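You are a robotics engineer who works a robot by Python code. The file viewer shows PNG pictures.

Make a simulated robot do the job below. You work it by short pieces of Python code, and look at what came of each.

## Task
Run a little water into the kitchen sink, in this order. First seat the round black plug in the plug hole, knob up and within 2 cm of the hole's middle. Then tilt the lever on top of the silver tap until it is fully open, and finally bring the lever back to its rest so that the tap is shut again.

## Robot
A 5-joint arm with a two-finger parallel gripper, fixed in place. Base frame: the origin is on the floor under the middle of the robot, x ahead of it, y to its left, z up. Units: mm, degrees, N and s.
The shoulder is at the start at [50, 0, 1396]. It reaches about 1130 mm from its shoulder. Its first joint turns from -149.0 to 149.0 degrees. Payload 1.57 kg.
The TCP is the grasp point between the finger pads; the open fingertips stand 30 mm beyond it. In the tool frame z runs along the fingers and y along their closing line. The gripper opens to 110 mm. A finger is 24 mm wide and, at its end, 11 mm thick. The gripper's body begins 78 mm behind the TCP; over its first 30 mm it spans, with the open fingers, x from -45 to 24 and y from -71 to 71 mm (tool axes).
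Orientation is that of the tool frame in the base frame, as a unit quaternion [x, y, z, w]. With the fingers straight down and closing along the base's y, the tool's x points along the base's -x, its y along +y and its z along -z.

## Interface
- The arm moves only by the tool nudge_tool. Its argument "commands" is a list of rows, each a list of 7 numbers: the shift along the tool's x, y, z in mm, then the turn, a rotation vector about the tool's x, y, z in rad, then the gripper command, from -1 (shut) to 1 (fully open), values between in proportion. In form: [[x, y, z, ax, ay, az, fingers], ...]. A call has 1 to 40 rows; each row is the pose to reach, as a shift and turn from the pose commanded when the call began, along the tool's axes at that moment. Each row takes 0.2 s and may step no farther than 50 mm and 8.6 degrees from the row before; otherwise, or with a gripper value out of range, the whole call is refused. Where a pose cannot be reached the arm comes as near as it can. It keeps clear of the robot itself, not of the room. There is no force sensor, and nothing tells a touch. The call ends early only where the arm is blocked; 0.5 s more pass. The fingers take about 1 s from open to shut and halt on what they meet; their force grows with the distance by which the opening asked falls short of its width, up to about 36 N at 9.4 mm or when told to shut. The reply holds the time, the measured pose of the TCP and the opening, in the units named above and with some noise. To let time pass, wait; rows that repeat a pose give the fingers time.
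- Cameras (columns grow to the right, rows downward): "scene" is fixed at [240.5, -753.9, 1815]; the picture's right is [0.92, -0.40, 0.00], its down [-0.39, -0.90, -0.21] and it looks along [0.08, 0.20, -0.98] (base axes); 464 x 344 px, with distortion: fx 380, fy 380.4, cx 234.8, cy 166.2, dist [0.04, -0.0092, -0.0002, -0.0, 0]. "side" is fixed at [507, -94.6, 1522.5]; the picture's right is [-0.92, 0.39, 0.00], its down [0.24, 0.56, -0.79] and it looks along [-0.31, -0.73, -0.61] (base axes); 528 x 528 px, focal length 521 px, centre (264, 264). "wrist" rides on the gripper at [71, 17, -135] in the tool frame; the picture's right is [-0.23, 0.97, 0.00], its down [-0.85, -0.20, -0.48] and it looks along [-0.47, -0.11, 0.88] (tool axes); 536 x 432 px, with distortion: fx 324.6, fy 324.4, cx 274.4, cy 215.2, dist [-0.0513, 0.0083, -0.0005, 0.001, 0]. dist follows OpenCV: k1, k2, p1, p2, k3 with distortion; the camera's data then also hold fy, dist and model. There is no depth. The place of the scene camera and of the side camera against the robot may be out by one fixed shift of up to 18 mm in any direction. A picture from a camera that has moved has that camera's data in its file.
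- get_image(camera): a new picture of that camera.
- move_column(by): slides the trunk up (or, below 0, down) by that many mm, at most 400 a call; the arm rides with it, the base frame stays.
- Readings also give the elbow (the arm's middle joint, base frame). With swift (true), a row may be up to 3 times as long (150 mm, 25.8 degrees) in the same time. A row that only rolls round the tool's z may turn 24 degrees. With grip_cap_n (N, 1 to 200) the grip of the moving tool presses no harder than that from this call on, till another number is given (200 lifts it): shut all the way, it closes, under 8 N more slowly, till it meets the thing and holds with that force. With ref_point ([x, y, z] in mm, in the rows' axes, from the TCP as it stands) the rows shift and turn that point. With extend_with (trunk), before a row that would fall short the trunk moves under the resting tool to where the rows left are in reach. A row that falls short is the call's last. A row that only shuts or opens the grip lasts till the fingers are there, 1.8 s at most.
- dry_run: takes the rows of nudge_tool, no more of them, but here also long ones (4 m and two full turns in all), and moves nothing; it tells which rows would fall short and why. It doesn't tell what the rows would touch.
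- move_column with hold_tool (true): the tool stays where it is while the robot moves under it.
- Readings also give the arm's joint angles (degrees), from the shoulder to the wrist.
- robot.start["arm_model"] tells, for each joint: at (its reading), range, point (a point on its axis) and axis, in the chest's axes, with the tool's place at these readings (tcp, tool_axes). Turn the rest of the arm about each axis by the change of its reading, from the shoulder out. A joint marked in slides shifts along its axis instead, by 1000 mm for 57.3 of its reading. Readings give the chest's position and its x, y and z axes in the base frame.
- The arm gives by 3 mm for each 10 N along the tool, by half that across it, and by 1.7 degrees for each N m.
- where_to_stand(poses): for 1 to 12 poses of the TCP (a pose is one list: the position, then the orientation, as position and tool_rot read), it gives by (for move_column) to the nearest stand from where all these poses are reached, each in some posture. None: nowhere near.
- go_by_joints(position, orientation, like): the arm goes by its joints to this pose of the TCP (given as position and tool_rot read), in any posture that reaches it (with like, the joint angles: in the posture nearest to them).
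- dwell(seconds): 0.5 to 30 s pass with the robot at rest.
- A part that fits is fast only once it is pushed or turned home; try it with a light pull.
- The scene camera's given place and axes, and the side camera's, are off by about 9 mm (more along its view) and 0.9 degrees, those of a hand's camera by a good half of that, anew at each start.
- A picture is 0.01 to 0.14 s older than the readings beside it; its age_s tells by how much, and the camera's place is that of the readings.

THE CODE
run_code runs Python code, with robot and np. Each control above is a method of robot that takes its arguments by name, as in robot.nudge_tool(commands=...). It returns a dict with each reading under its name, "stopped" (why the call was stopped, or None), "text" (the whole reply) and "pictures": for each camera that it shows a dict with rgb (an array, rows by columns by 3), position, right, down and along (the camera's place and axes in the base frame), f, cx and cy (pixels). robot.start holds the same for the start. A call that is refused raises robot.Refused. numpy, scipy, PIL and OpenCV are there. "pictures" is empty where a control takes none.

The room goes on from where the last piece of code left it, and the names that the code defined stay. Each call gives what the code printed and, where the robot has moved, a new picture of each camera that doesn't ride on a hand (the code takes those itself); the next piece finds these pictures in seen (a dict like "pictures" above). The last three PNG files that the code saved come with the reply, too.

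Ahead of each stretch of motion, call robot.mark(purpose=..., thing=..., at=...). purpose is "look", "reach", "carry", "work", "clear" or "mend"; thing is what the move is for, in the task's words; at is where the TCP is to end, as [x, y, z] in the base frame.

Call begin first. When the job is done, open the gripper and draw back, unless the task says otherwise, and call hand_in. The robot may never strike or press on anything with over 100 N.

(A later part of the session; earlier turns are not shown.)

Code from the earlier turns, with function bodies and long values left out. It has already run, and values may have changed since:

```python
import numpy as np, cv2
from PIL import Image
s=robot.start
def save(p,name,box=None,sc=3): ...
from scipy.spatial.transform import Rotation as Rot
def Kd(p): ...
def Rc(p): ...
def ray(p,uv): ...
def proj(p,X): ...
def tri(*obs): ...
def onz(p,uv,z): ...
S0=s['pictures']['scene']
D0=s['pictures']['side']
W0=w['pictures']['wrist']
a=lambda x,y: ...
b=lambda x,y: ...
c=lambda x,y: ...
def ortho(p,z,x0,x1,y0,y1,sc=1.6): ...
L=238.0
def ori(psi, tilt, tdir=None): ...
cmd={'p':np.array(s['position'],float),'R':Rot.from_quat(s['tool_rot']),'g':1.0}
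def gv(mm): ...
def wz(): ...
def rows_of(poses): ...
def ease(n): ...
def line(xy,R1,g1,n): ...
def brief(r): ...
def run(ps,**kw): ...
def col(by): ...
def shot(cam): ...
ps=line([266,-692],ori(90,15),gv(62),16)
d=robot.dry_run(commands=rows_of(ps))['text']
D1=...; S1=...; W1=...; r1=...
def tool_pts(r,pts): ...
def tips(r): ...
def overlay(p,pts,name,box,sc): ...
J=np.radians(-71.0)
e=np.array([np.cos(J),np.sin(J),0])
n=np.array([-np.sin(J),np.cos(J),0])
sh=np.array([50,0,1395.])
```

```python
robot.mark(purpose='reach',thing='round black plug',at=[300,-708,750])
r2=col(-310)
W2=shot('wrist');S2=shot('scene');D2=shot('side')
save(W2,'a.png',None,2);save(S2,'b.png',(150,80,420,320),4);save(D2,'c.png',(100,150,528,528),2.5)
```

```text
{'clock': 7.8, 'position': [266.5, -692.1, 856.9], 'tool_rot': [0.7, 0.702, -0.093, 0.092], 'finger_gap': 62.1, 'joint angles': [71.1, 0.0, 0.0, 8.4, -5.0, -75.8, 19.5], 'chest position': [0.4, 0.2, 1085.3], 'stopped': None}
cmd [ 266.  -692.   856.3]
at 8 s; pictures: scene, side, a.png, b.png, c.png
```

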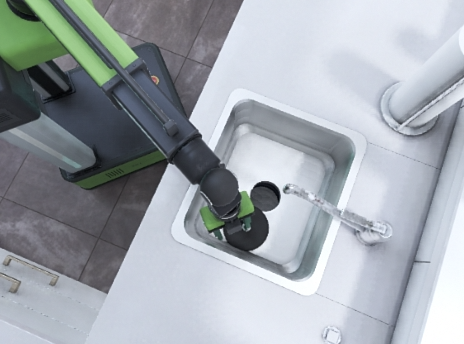

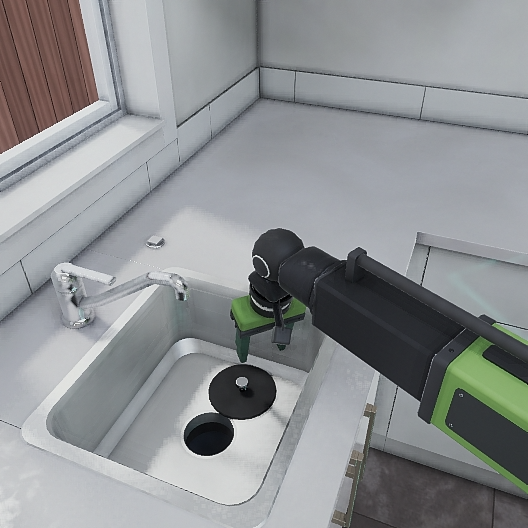

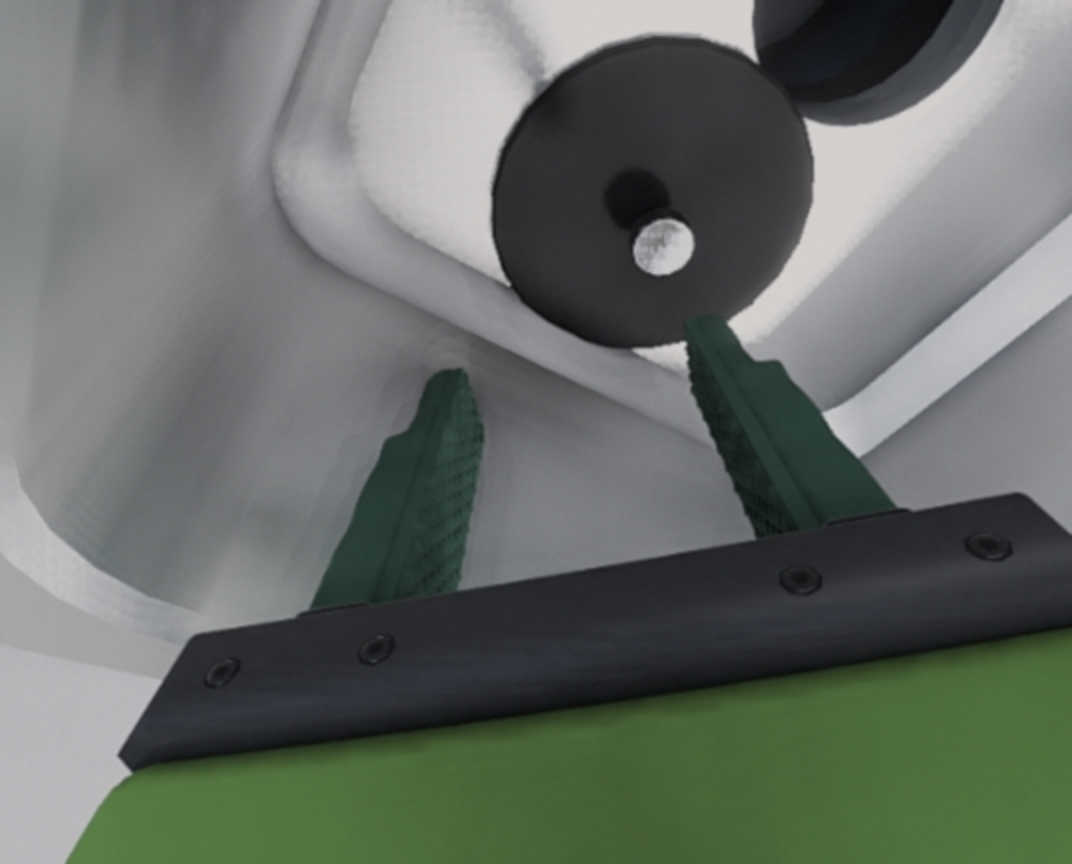

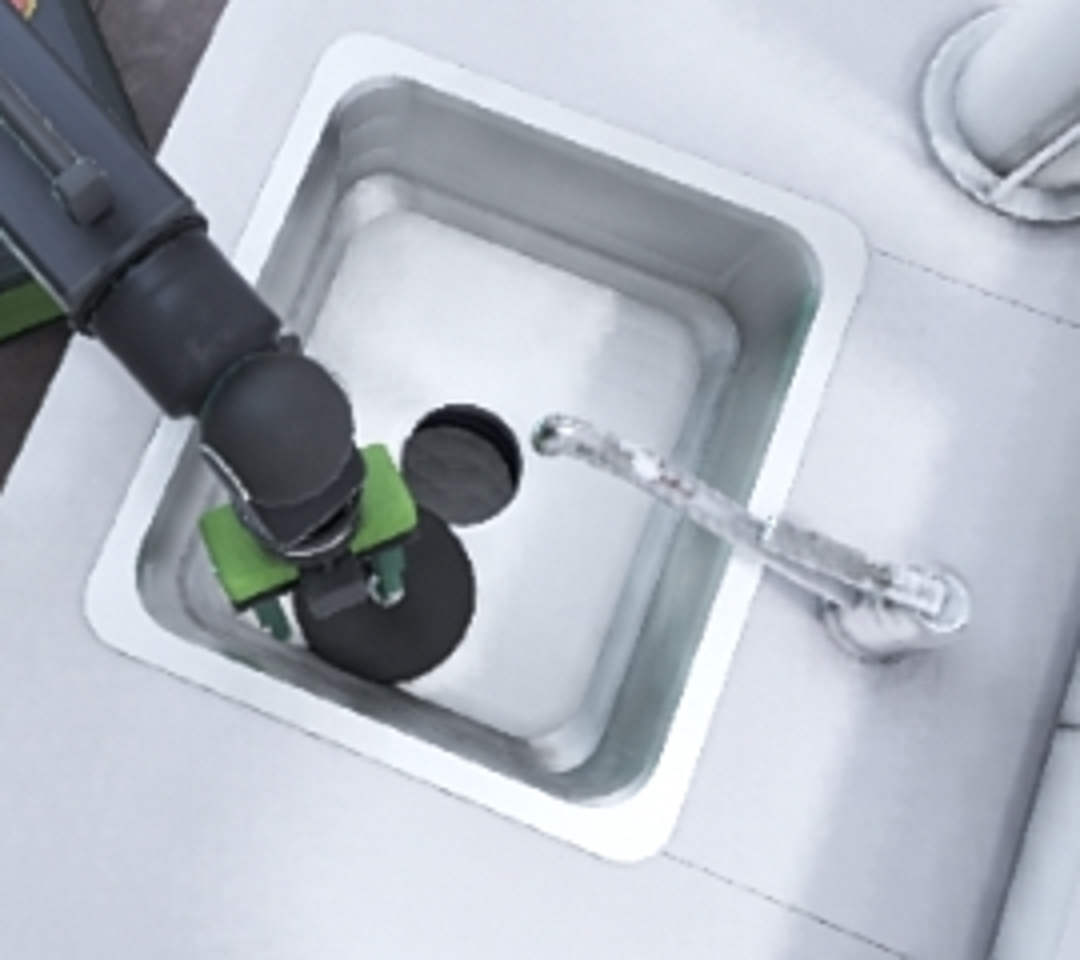

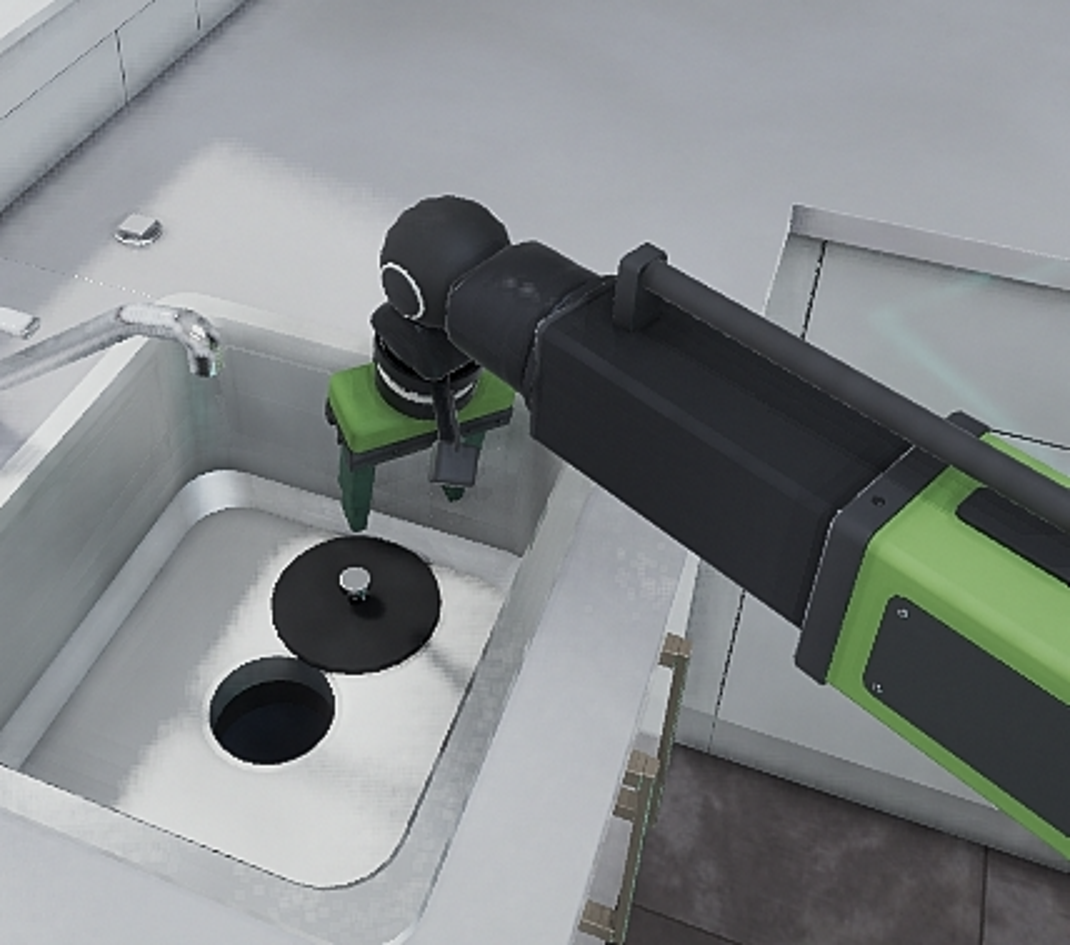

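```python
from scipy.optimize import least_squares
from scipy.ndimage import map_coordinates
def cr(x0,y0,sc): return lambda x,y:((x+.5)/sc+x0-.5,(y+.5)/sc+y0-.5)
def gray(p): return np.asarray(p['rgb']).astype(float).mean(2)
def edge_pts(p,ctr,rmin,rmax,angs,mincon=35):
    G=gray(p);out=[]
    for an in np.radians(angs):
        rs=np.arange(rmin,rmax,.25);xs=ctr[0]+rs*np.cos(an);ys=ctr[1]+rs*np.sin(an)
        ok=(xs>1)&(ys>1)&(xs<G.shape[1]-2)&(ys<G.shape[0]-2)
        if ok.sum()<20: continue
        xs,ys=xs[ok],ys[ok];v=map_coordinates(G,[ys,xs],order=1)
        dv=v[8:]-v[:-8];i=np.argmax(dv)
        if dv[i]<mincon: continue
        lo=v[max(i-2,0)];hi=v[min(i+10,len(v)-1)];seg=v[i:i+9];j=np.argmax(seg>(lo+hi)/2)
        if j==0: continue
        f=i+j-1+((lo+hi)/2-seg[j-1])/(seg[j]-seg[j-1])
        out.append((np.interp(f,range(len(xs)),xs),np.interp(f,range(len(xs)),ys)))
    return np.array(out)
d8=cr(170,350,8)
circ=[('plug',S0,edge_pts(S0,a(344,591),17,27,list(range(-30,75,8))+list(range(150,270,8)))),
 ('plug',D0,edge_pts(D0,d8(580,335),22,38,list(range(-90,100,8))+list(range(150,270,8)))),
 ('plug',W1,edge_pts(W1,c(581,35),34,52,range(0,180,8))),
 ('plug',W2,edge_pts(W2,c(654,190),66,92,list(range(-25,50,6))+list(range(80,300,6)))),
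 ('hole',S0,edge_pts(S0,a(421,464),11,19,list(range(-190,85,10)))),
 ('hole',D0,edge_pts(D0,d8(312,672),17,29,list(range(-25,260,8)))),
 ('hole',W2,edge_pts(W2,c(880,-10),52,80,range(12,115,5)))]
t0={'position':s['position'],'tool_rot':s['tool_rot'],'finger_gap':s['finger_gap']}
for p,r,k in [(W0,t0,'w'),(W1,r1,'w'),(W2,r2,'w'),(S0,t0,'s'),(S1,r1,'s'),(S2,r2,'s'),(D0,t0,'d'),(D1,r1,'d'),(D2,r2,'d')]: p['r']=r;p['k']=k
w4=cr(160,130,4);dd=cr(210,110,8);ss=cr(180,170,10);d4=cr(428,0,4);s3=cr(0,0,3);d25=cr(100,150,2.5);s4=cr(150,80,4)
# (picture, (x sign,y sign,outer), uv, sigma)
fing=[(W1,(1,-1,0),w4(288,216),.7),(W1,(-1,-1,0),w4(327,338),1.5),(W1,(1,1,0),w4(731,123),.7),
 (W0,(1,-1,0),c(385,385),.7),(W0,(-1,-1,0),c(409,449),1.5),(W0,(1,1,0),c(772,303),.7),(W0,(-1,1,0),c(774,372),1.5),
 (D1,(1,1,0),dd(248,797),.8),(D1,(1,1,1),dd(190,805),.8),(D1,(-1,1,1),dd(146,715),1),(D1,(1,-1,0),dd(580,720),.8),(D1,(-1,-1,0),dd(532,634),.8),
 (S1,(-1,-1,0),ss(383,622),.7),(S1,(-1,-1,1),ss(333,633),.7),(S1,(-1,1,0),ss(733,476),.7),(S1,(-1,1,1),ss(788,455),.7),
 (D0,(-1,-1,0),d4(112,727),1.2),(D0,(1,-1,0),d4(158,713),1.2),(D0,(-1,1,1),d4(345,884),1.2),
 (D2,(1,1,0),d25(366,527),1),(D2,(1,1,1),d25(352,531),1),(S2,(-1,-1,0),s4(291,637),1)]
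balls=[(S1,c(421,275),1.5),(S2,s4(277,428),1.5),(D2,d25(446,262),2)]
feats={'knob':[(S0,a(344,587),.4),(D0,d8(577,253),.4),(W0,c(523,551),1),(W1,c(584,43),.7),(W2,c(664,246),.7)]}
def corr(p,x):
    i={'w':0,'s':6,'d':12}[p['k']];q=dict(p);t=x[i:i+3];rv=np.radians(x[i+3:i+6])
    if p['k']=='w':
        Rt=Rot.from_quat(p['r']['tool_rot']);t=Rt.apply(t);rv=Rt.apply(rv)
    Rr=Rot.from_rotvec(rv);q['position']=p['position']+t
    for kk in('right','down','along'): q[kk]=Rr.apply(p[kk])
    return q
def onz_many(p,uv,z):
    K,d=Kd(p);xx=cv2.undistortPoints(np.array(uv,float)[:,None],K,d)[:,0];v=np.c_[xx,np.ones(len(xx))]@Rc(p)
    t=(z-p['position'][2])/v[:,2];return p['position']+v*t[:,None],t
def solve(verbose=True):
    names=list(feats)
    x0=np.r_[np.zeros(18),12,30,10,294,-709,711,65,383,-647,707,44,np.concatenate([tri(*[(p,uv) for p,uv,_ in feats[n]])[0] for n in names])]
    def res(x,parts=False):
        R={'prior':np.r_[x[0:3]/4,x[3:6]/.45,x[6:9]/10,x[9:12]/.7,x[12:15]/10,x[15:18]/.7,(x[18]-11.5)/1,(x[19]-30)/.8,(x[20]-10)/1.5]}
        f=[]
        for p,(sx,sy,o),uv,sg in fing:
            X=tool_pts(p['r'],[sx*x[18],sy*(p['r']['finger_gap']/2+o*x[20]),x[19]]);f+=list((proj(corr(p,x),X)[0]-uv)/sg)
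        R['fing']=np.array(f)
        R['ball']=np.concatenate([(proj(corr(p,x),tool_pts(p['r'],[0,0,-238]))[0]-uv)/sg for p,uv,sg in balls])
        for j,(n,p,e) in enumerate(circ):
            cc=x[21:25] if n=='plug' else x[25:29];X,t=onz_many(corr(p,x),e,cc[2])
            R[f'{n}{j}']=(np.linalg.norm(X[:,:2]-cc[:2],axis=1)-cc[3])/(t/p['f'])/1.5
        for j,n in enumerate(names):
            R[n]=np.concatenate([(proj(corr(p,x),x[29+3*j:32+3*j])[0]-uv)/sg for p,uv,sg in feats[n]])
        return R if parts else np.concatenate(list(R.values()))
    o=least_squares(res,x0,loss='soft_l1',f_scale=1.5);x=o.x
    sd=np.sqrt(np.diag(np.linalg.inv(o.jac.T@o.jac)))
    if verbose:
        print('cams',x[:18].round(2).reshape(3,6),'finger',x[18:21].round(1));print('plug',x[21:25].round(1),sd[21:25].round(1),'hole',x[25:29].round(1),sd[25:29].round(1))
        for j,n in enumerate(names): print(n,x[29+3*j:32+3*j].round(1),sd[29+3*j:32+3*j].round(1))
        for k,v in res(x,True).items(): print(k,len(v),'rms',np.sqrt((v**2).mean()).round(2),v.round(1) if k in names+['fing','ball'] else '')
    return x
XC=solve()
save(W2,'a.png',(280,60,390,170),8)
```

```text
cams [[ 5.040e+00 -8.230e+00 -4.670e+00 -6.000e-02  6.000e-02 -2.900e-01]
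 [ 2.400e-01  4.920e+00 -1.954e+01  1.000e-02 -6.700e-01  3.200e-01]
 [-6.000e-02 -1.241e+01 -1.162e+01 -2.600e-01 -3.500e-01 -2.200e-01]] finger [10.7 30.  10.6]
plug [ 303.6 -704.7  731.2   63.6] [0.4 1.  1.8 0.4] hole [ 389.5 -645.6  725.7   43.8] [0.8 1.1 1.9 0.4]
knob [ 303.6 -704.4  757. ] [0.5 1.1 1.9]
prior 21 rms 0.9 
fing 44 rms 0.66 [ 0.8 -0.5  0.6  1.1 -1.5 -0.7  0.1  0.7  0.   0.   0.   0.2  1.   0.8
  0.2 -0.5  0.2  0.3  0.4  0.9 -0.6 -0.1 -0.5  0.6  1.3 -0.7  0.2  1.3
 -0.9 -0.2 -0.7 -0.7  0.1 -0.5  0.   0.1  1.  -0.3  0.6  0.2  0.5  0.4
  0.3 -1.3]
ball 6 rms 0.3 [-0.1  0.7  0.1 -0.1 -0.  -0.3]
plug0 29 rms 0.11 
plug1 39 rms 0.29 
plug2 23 rms 0.29 
plug3 50 rms 0.4 
hole4 28 rms 0.2 
hole5 36 rms 0.14 
hole6 21 rms 0.11 
knob 10 rms 0.54 [ 0.2  0.2 -0.1  0.1 -0.6  1.4  0.1 -0.5 -0.4 -0. ]
at 8 s; pictures: a.png
```

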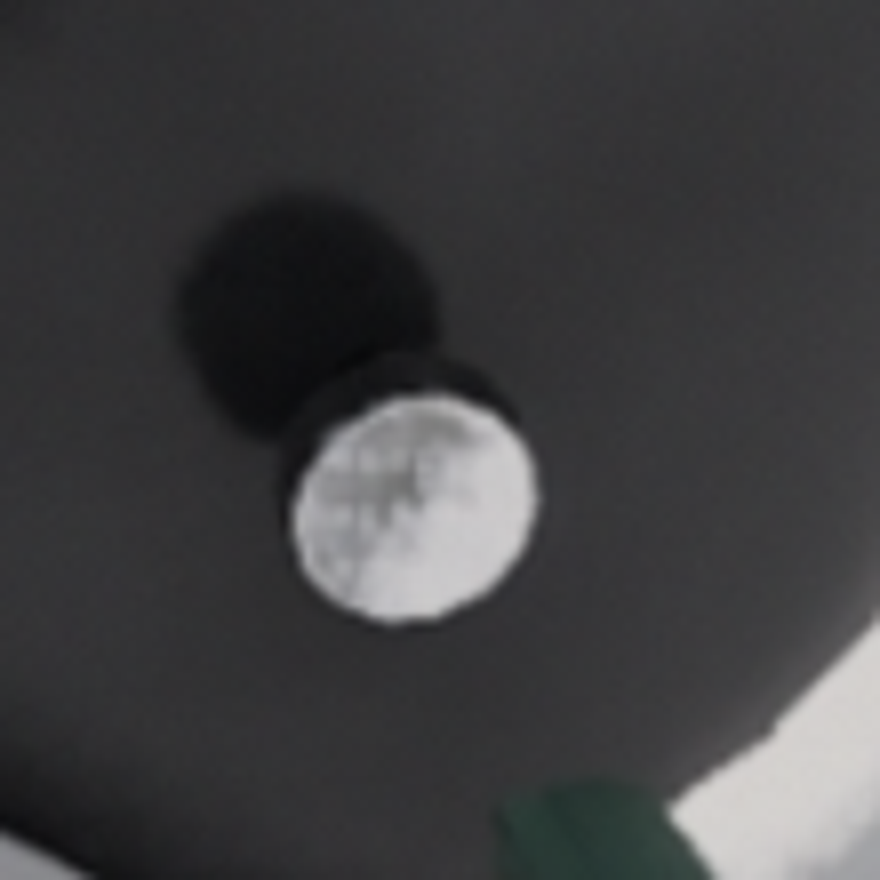

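```python
C=lambda p:corr(p,XC)
print('spout end',tri((C(S0),a(512,436)),(C(D0),b(486,225)),(C(W1),c(868,80))))
print('lever tip',tri((C(S0),a(727,537)),(C(D0),b(277,180)),(C(W1),c(1022,222))))
print('tap top',tri((C(S0),a(897,595)),(C(D0),b(130,145))))
print('rim',tri((C(S0),a(52,625)),(C(D0),b(972,275))),tri((C(S0),a(820,220)),(C(D0),b(10,650))))
Image.fromarray(ortho(C(S0),897,100,700,-950,-350,1.6)).save('a.png')
save(W1,'b.png',(406,10,536,180),6)
X,_=onz_many(C(W2),[cr(280,60,8)(*q) for q in [(292,520),(540,495),(430,393),(405,623)]],757);print(X.round(1))
```

```text
spout end (array([ 396.3, -679.4, 1018.6]), [2.2, 0.4, 2.4])
lever tip (array([ 481.7, -767.7, 1007.1]), [0.9, 1.7, 1.7])
tap top (array([ 547.7, -828.1, 1008.6]), [0.7, 0.7])
rim (array([ 129. , -663.4,  901.3]), [2.3, 2.3]) (array([ 649.1, -618.9,  902.7]), [2.1, 2.1])
[[ 292.4 -703.1  757. ]
 [ 314.9 -706.   757. ]
 [ 306.  -693.8  757. ]
 [ 301.5 -716.2  757. ]]
at 8 s; pictures: a.png, b.png
```

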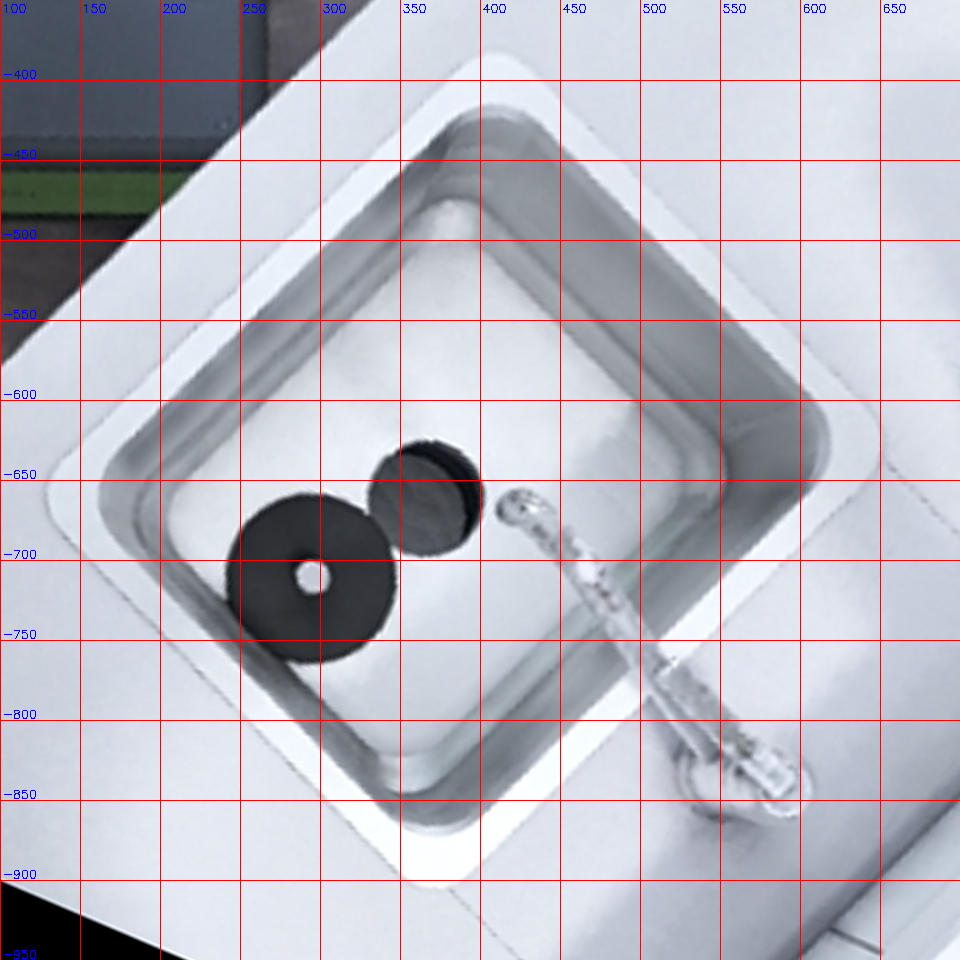

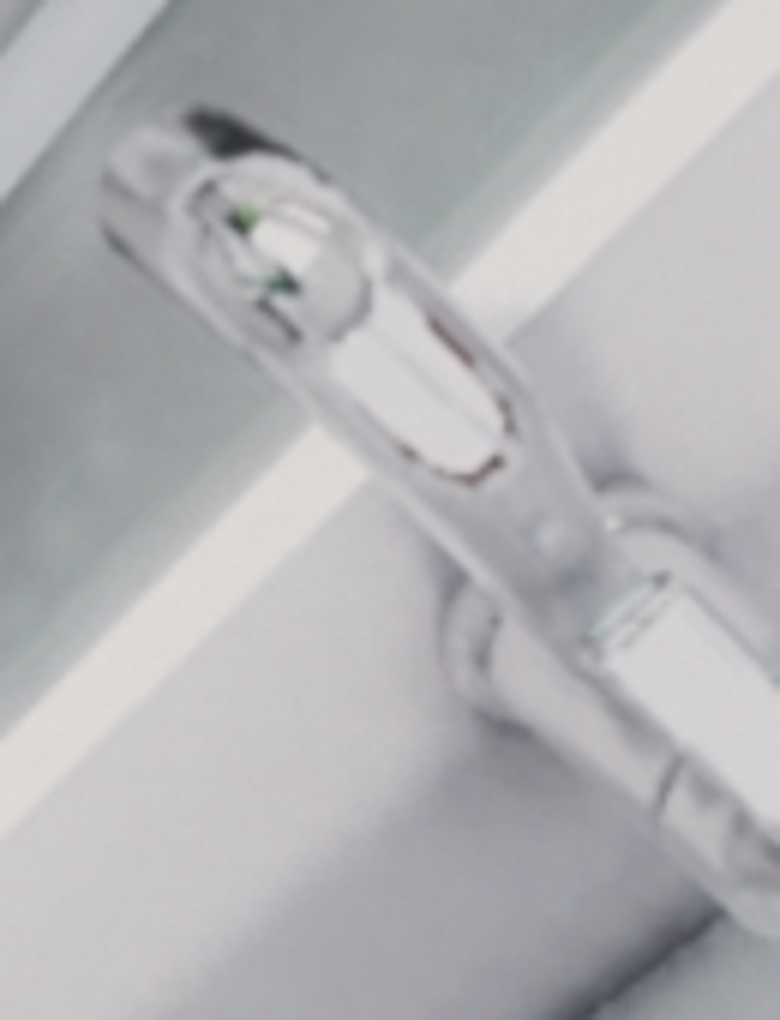

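```python
robot.mark(purpose='reach',thing='round black plug',at=[303.5,-699.5,770])
r3=run(line([303.4,-699.5],ori(90,15),gv(50),4))
W3=shot('wrist');W3['r']=r3;W3['k']='w'
r4=col(770.5-r3['position'][2])
W4=shot('wrist');S4=shot('scene');D4=shot('side')
for p,k in[(W4,'w'),(S4,'s'),(D4,'d')]: p['r']=r4;p['k']=k
overlay(C(W3),[[303.6,-704.4,757]],'a.png',(0,0,536,432),2)
overlay(C(W4),np.r_[[[303.6,-704.4,757]],tips(r4)],'b.png',(150,80,450,320),4)
save(D4,'c.png',(130,230,370,480),4)
```

```text
{'clock': 9.4, 'position': [304.1, -700.5, 855.2], 'tool_rot': [0.7, 0.702, -0.093, 0.091], 'finger_gap': 50.0, 'joint angles': [68.3, 0.0, 0.0, 9.6, -5.7, -76.1, 22.4], 'chest position': [0.4, 0.2, 1085.3], 'stopped': None}
cmd [ 303.4 -699.5  856.3]
{'clock': 10.9, 'position': [303.9, -700.5, 772.0], 'tool_rot': [0.7, 0.702, -0.093, 0.091], 'finger_gap': 50.0, 'joint angles': [68.3, 0.0, 0.0, 9.6, -5.7, -76.2, 22.4], 'chest position': [-0.3, -0.6, 1001.1], 'stopped': None}
cmd [ 303.4 -699.5  771.6]
at 11 s; pictures: scene, side, a.png, b.png, c.png
```

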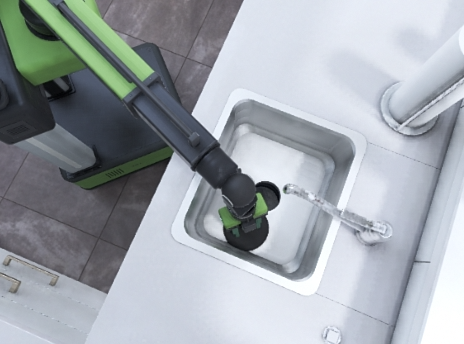

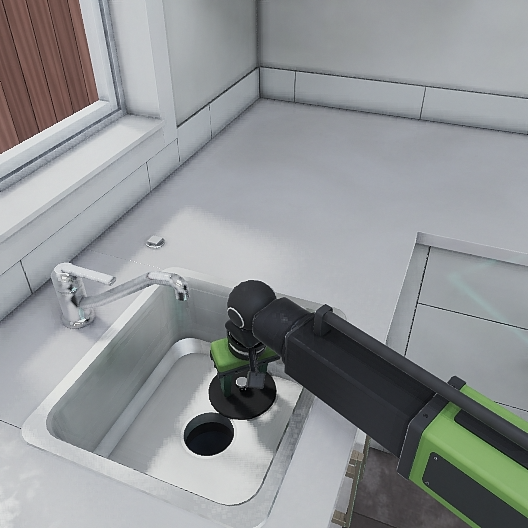

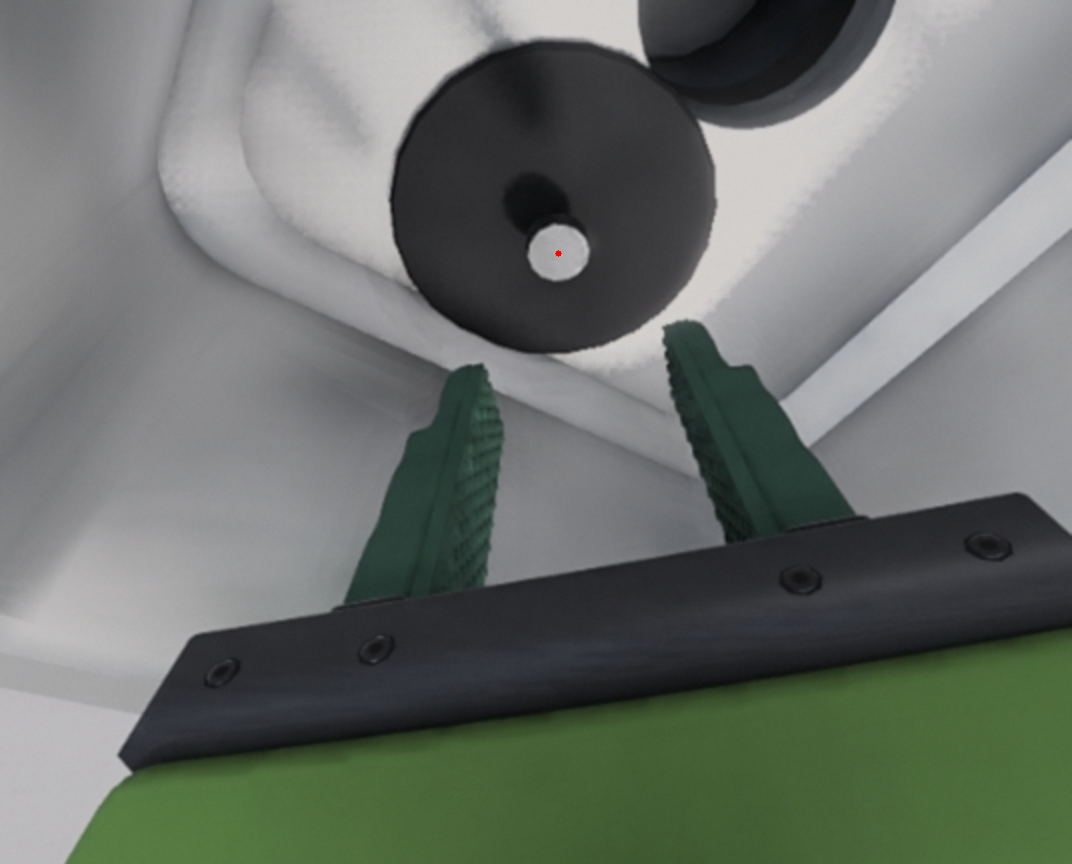

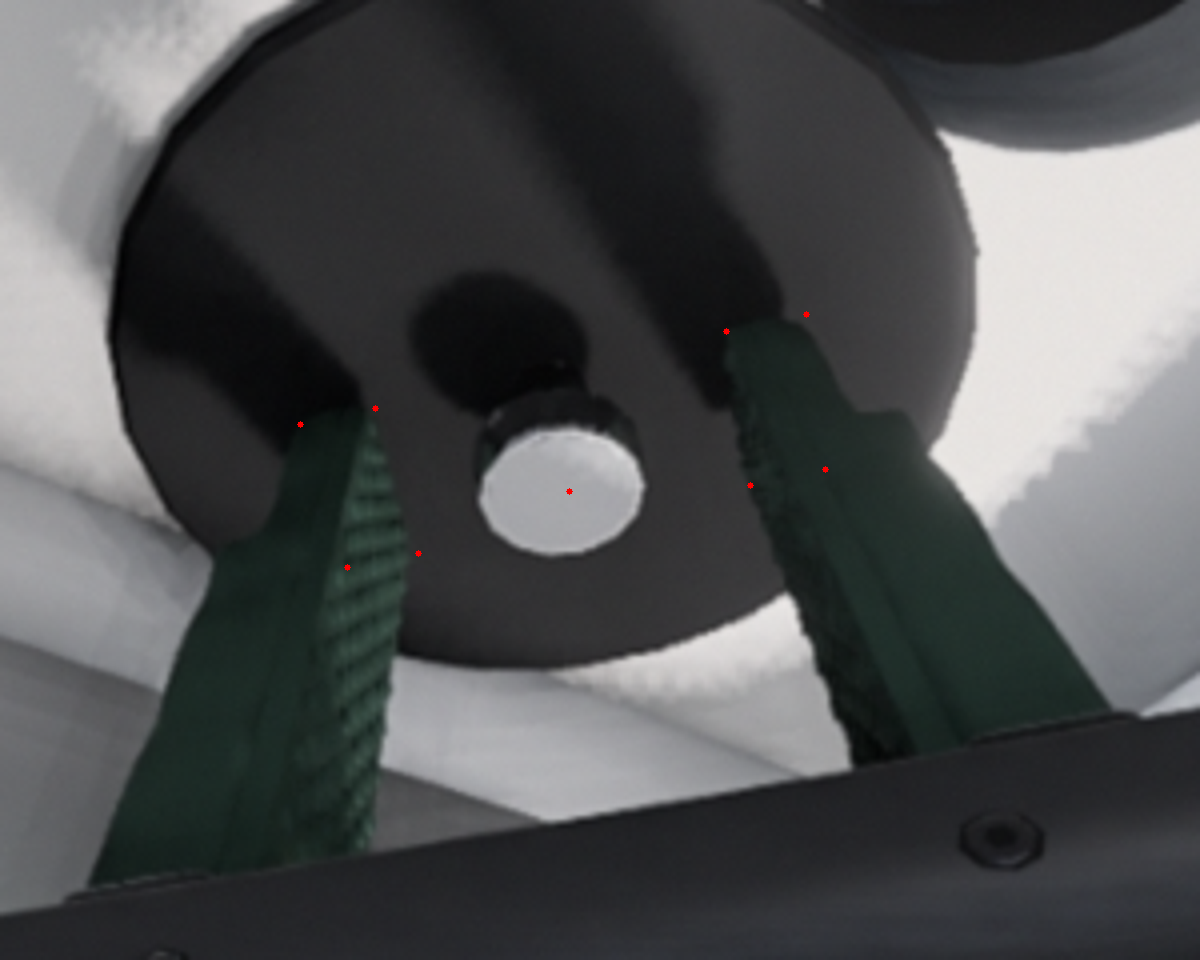

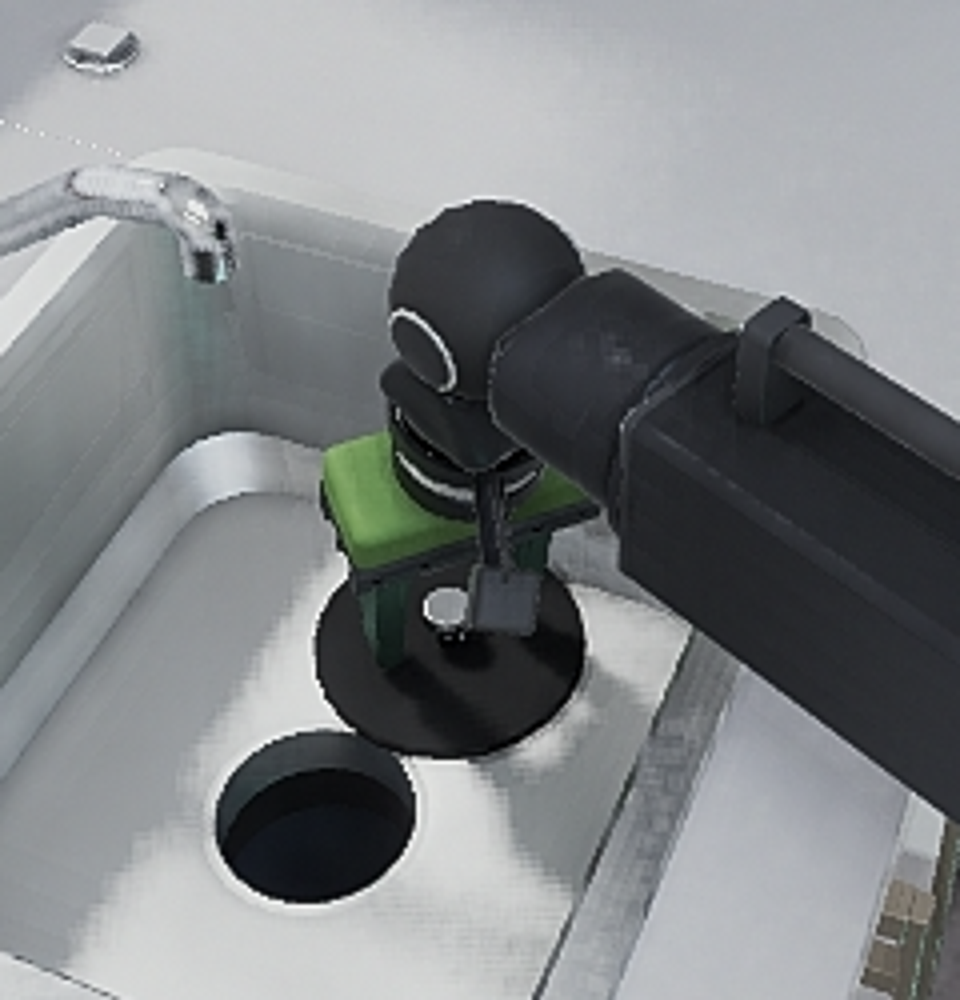

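```python
def look(r):
    o=[]
    for cam,k in (('wrist','w'),('scene','s'),('side','d')):
        p=shot(cam);p['r']=r;p['k']=k;o.append(p)
    return o
robot.mark(purpose='reach',thing='round black plug',at=[303.5,-699.5,771])
r5=run([(cmd['p'].copy(),cmd['R'],-1.0)],grip_cap_n=25)
W5,S5,D5=look(r5)
if 15<r5['finger_gap']<26:
    robot.mark(purpose='carry',thing='round black plug',at=[389.5,-641,771])
    r6=col(18)
    W6,S6,D6=look(r6)
    save(W6,'b.png',(120,40,450,320),3);save(D6,'c.png',(130,230,370,480),4)
save(W5,'a.png',(120,40,450,320),3)
```

```text
{'clock': 12.3, 'position': [304.2, -701.0, 772.0], 'tool_rot': [0.701, 0.701, -0.091, 0.091], 'finger_gap': 22.7, 'joint angles': [68.3, 0.0, 0.0, 9.6, -5.7, -76.2, 22.4], 'chest position': [-0.2, -0.6, 1001.1], 'stopped': None}
cmd [ 303.4 -699.5  771.6]
{'clock': 13.2, 'position': [303.2, -700.8, 789.4], 'tool_rot': [0.701, 0.701, -0.091, 0.092], 'finger_gap': 22.7, 'joint angles': [68.3, 0.0, 0.0, 9.6, -5.7, -76.2, 22.4], 'chest position': [0.0, -0.6, 1019.2], 'stopped': None}
cmd [ 303.4 -699.5  789.6]
at 13 s; pictures: scene, side, b.png, c.png, a.png
```

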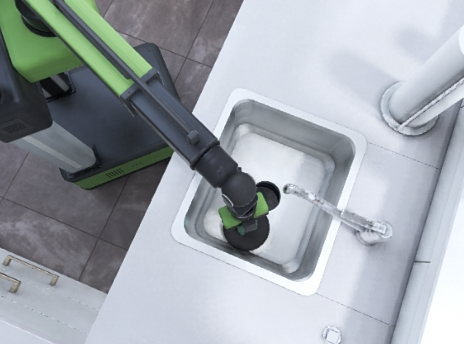

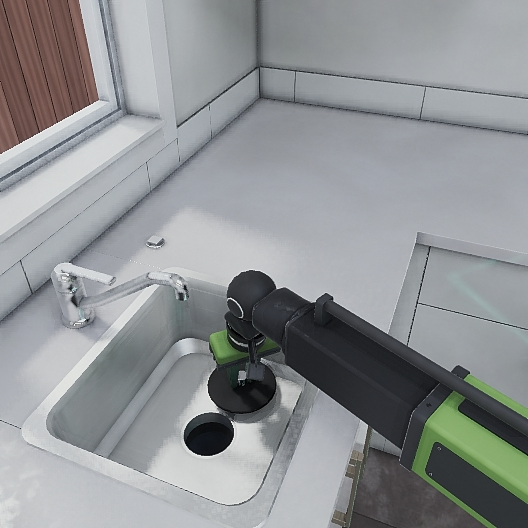

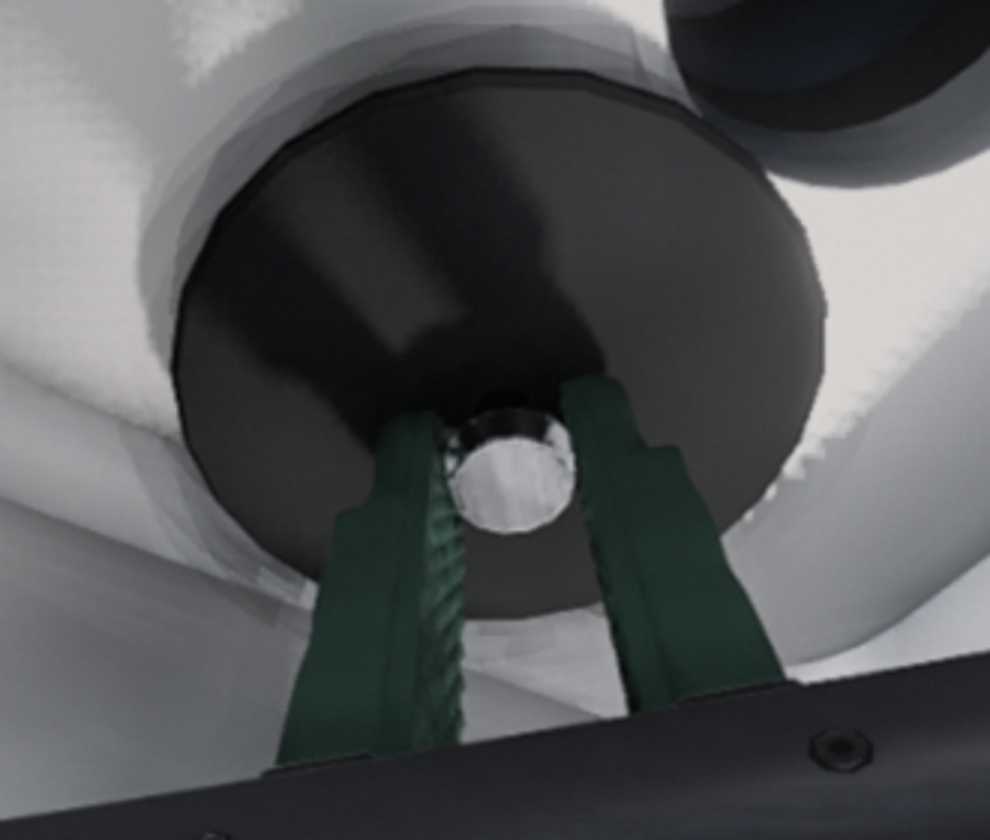

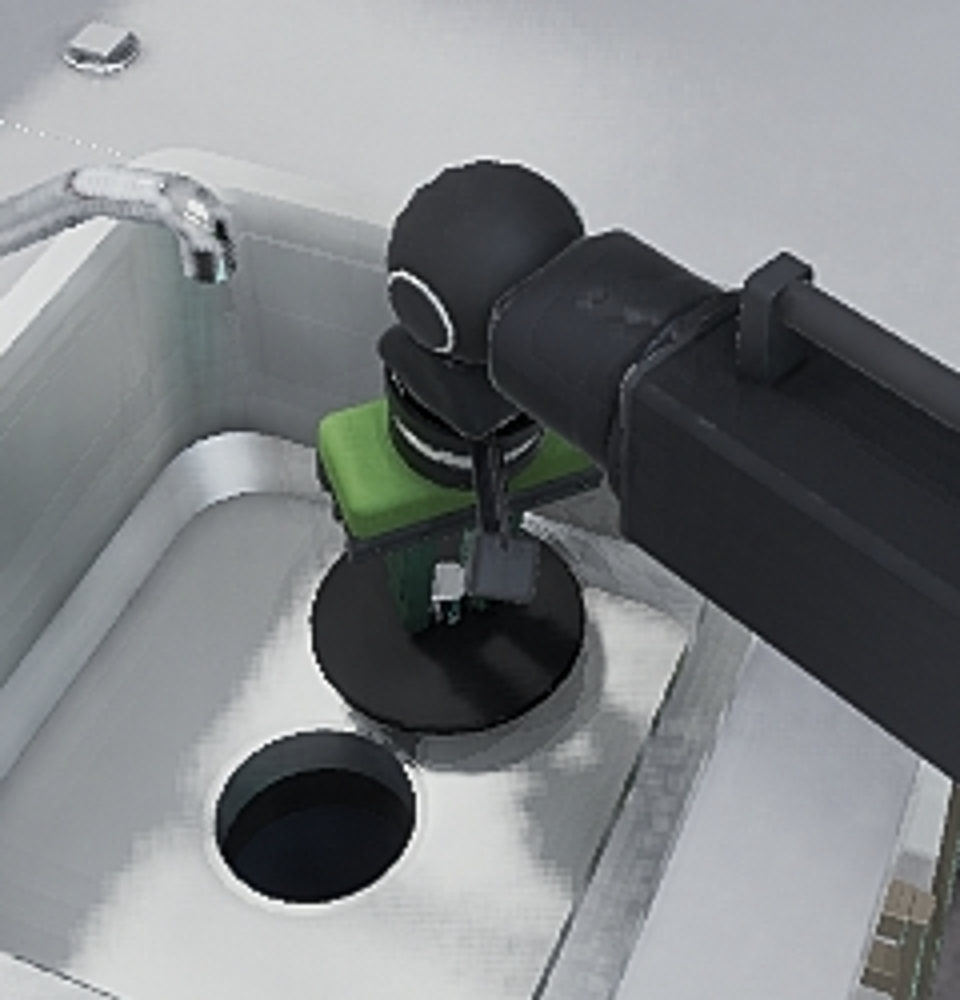

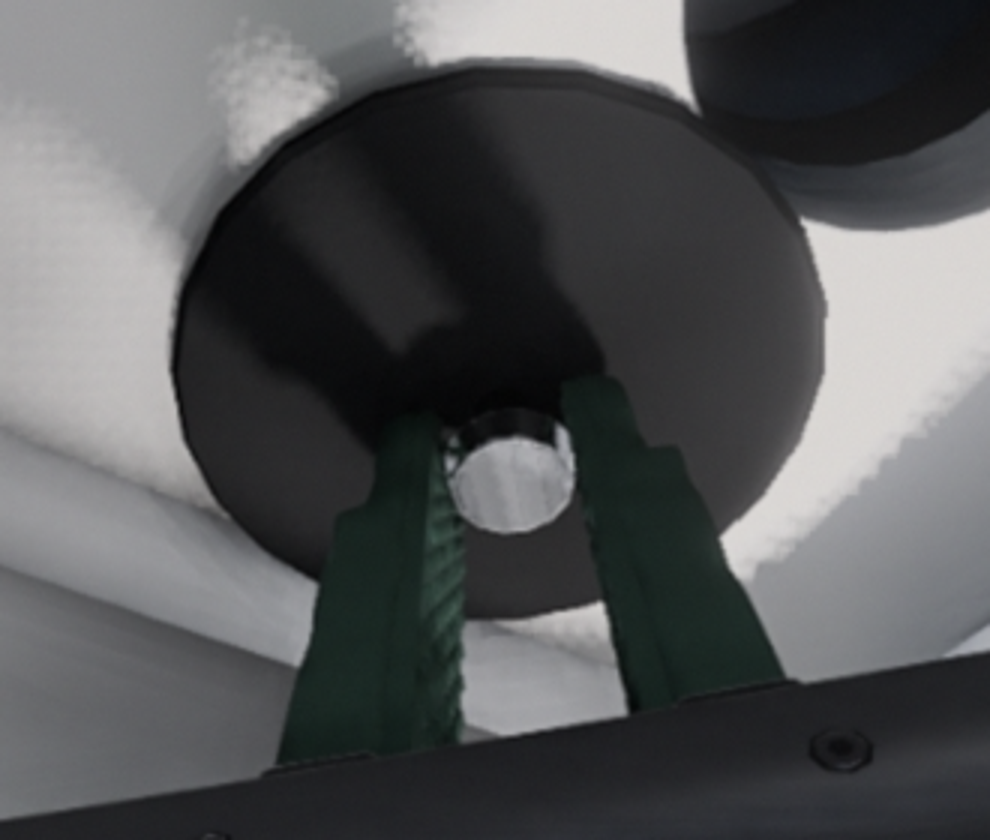

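```python
robot.mark(purpose='carry',thing='round black plug',at=[389.5,-641,771])
r7=run(line([389.3,-640.8],ori(90,15),-1.0,8))
W7,S7,D7=look(r7)
th=np.radians(np.arange(0,360,15))
def ring(cx,cy,z,r): return np.c_[cx+r*np.cos(th),cy+r*np.sin(th),np.full(len(th),z)]
overlay(C(W7),ring(389.5,-645.6,749,63.6),'a.png',(120,40,450,320),3)
overlay(C(D7),ring(389.5,-645.6,749,63.6),'b.png',(110,240,350,490),4)
overlay(C(S7),ring(389.5,-645.6,749,63.6),'c.png',(200,120,340,260),6)
```

```text
{'clock': 15.3, 'position': [389.4, -639.9, 789.2], 'tool_rot': [0.701, 0.701, -0.091, 0.091], 'finger_gap': 22.7, 'joint angles': [59.6, 0.0, 0.0, 8.8, -7.7, -77.2, 31.3], 'chest position': [0.1, -0.5, 1019.2], 'stopped': None}
cmd [ 389.3 -640.8  789.6]
at 15 s; pictures: scene, side, a.png, b.png, c.png
```

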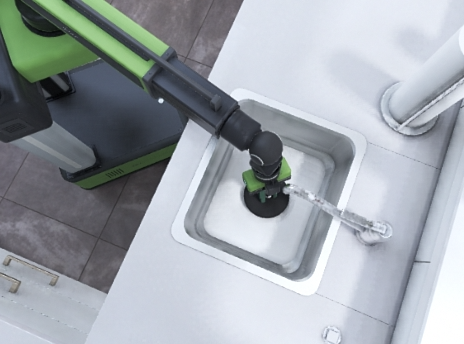

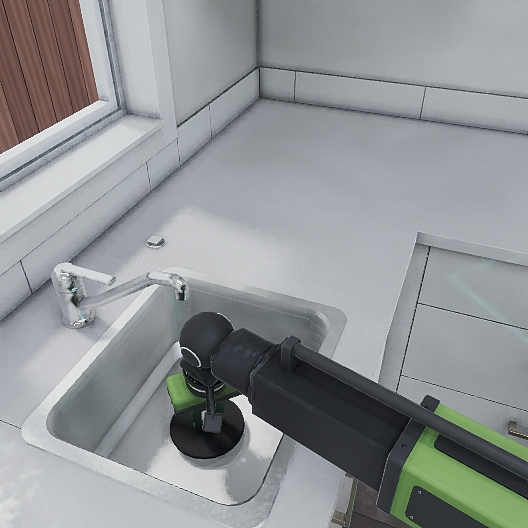

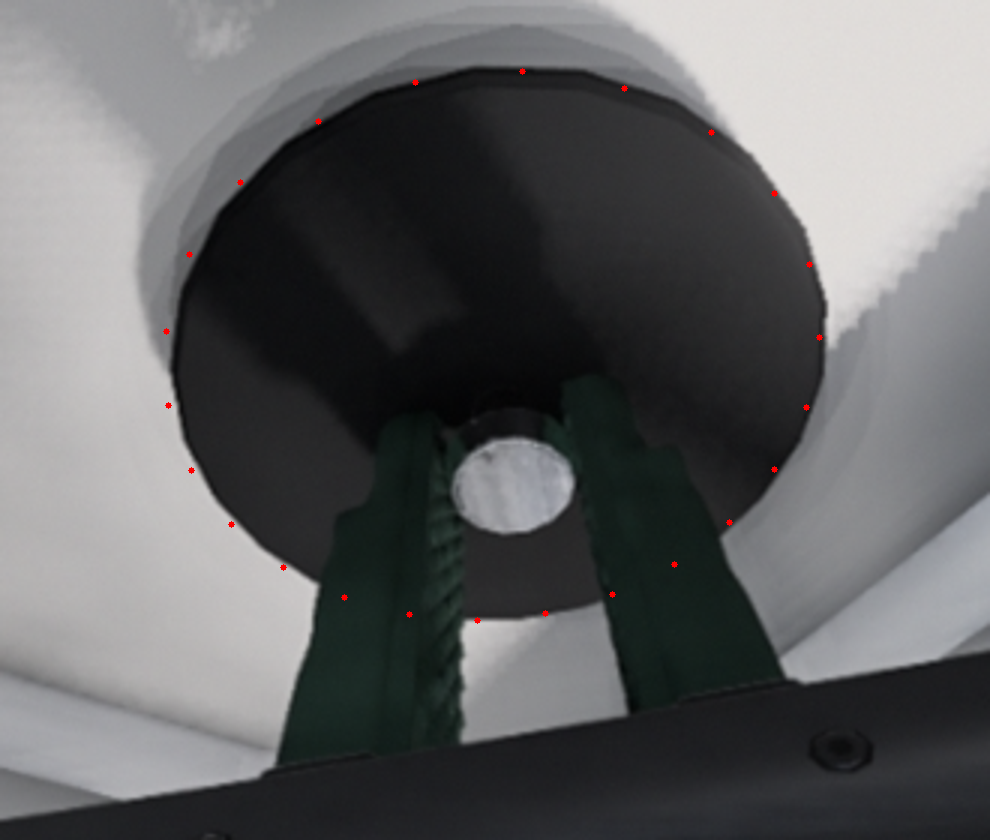

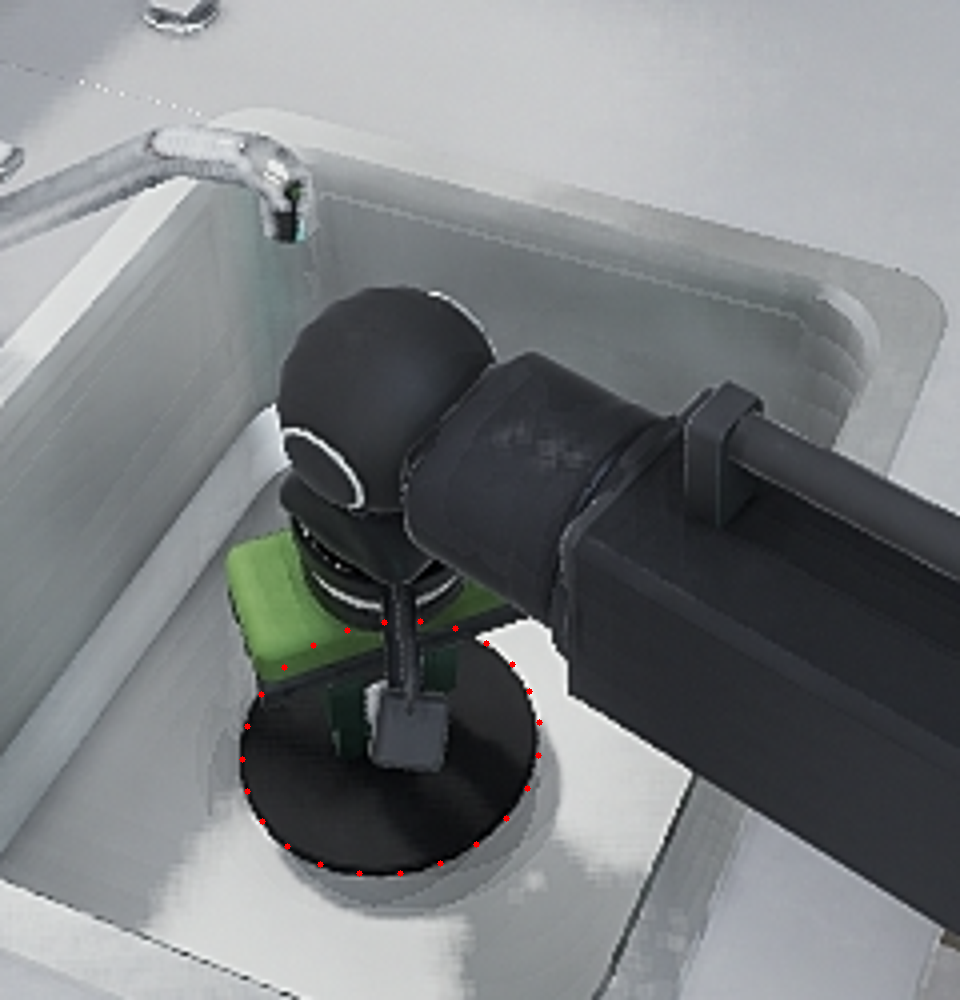

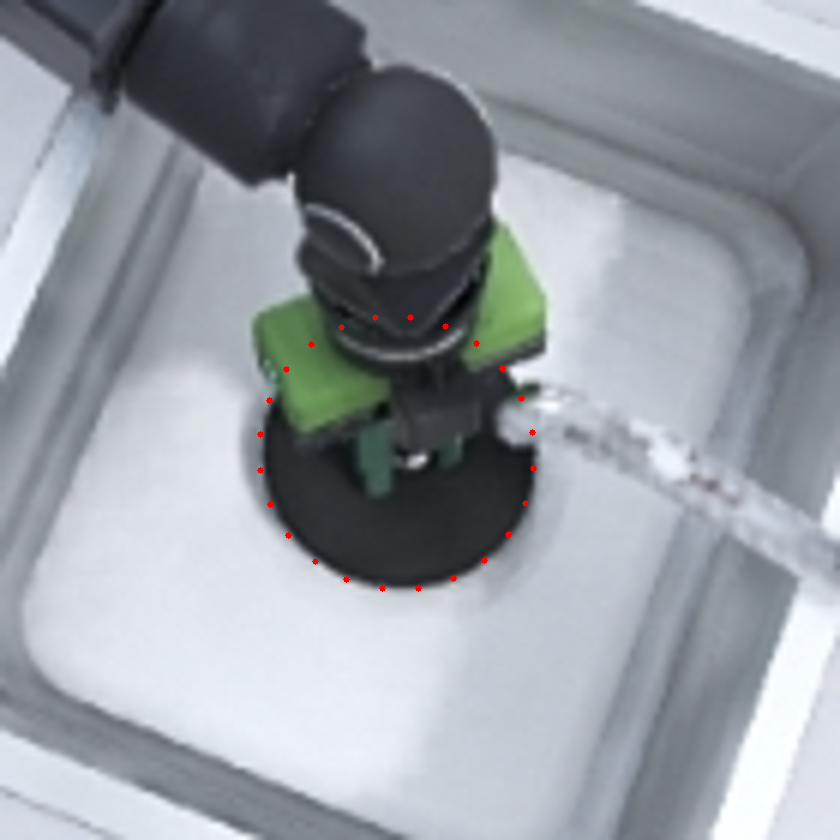

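```python
robot.mark(purpose='carry',thing='round black plug',at=[389.5,-641,770])
r8=col(-19.5)
W8,S8,D8=look(r8)
overlay(C(W8),ring(389.5,-645.6,731,63.6),'a.png',(120,40,450,320),3)
overlay(C(D8),ring(389.5,-645.6,731,63.6),'b.png',(110,240,350,490),4)
```

```text
{'clock': 16.2, 'position': [390.2, -641.9, 771.6], 'tool_rot': [0.701, 0.701, -0.092, 0.093], 'finger_gap': 22.7, 'joint angles': [59.6, 0.0, 0.0, 8.8, -7.8, -77.1, 31.3], 'chest position': [-0.2, 1.5, 999.5], 'stopped': None}
cmd [ 389.3 -640.8  770.1]
at 16 s; pictures: scene, side, a.png, b.png
```

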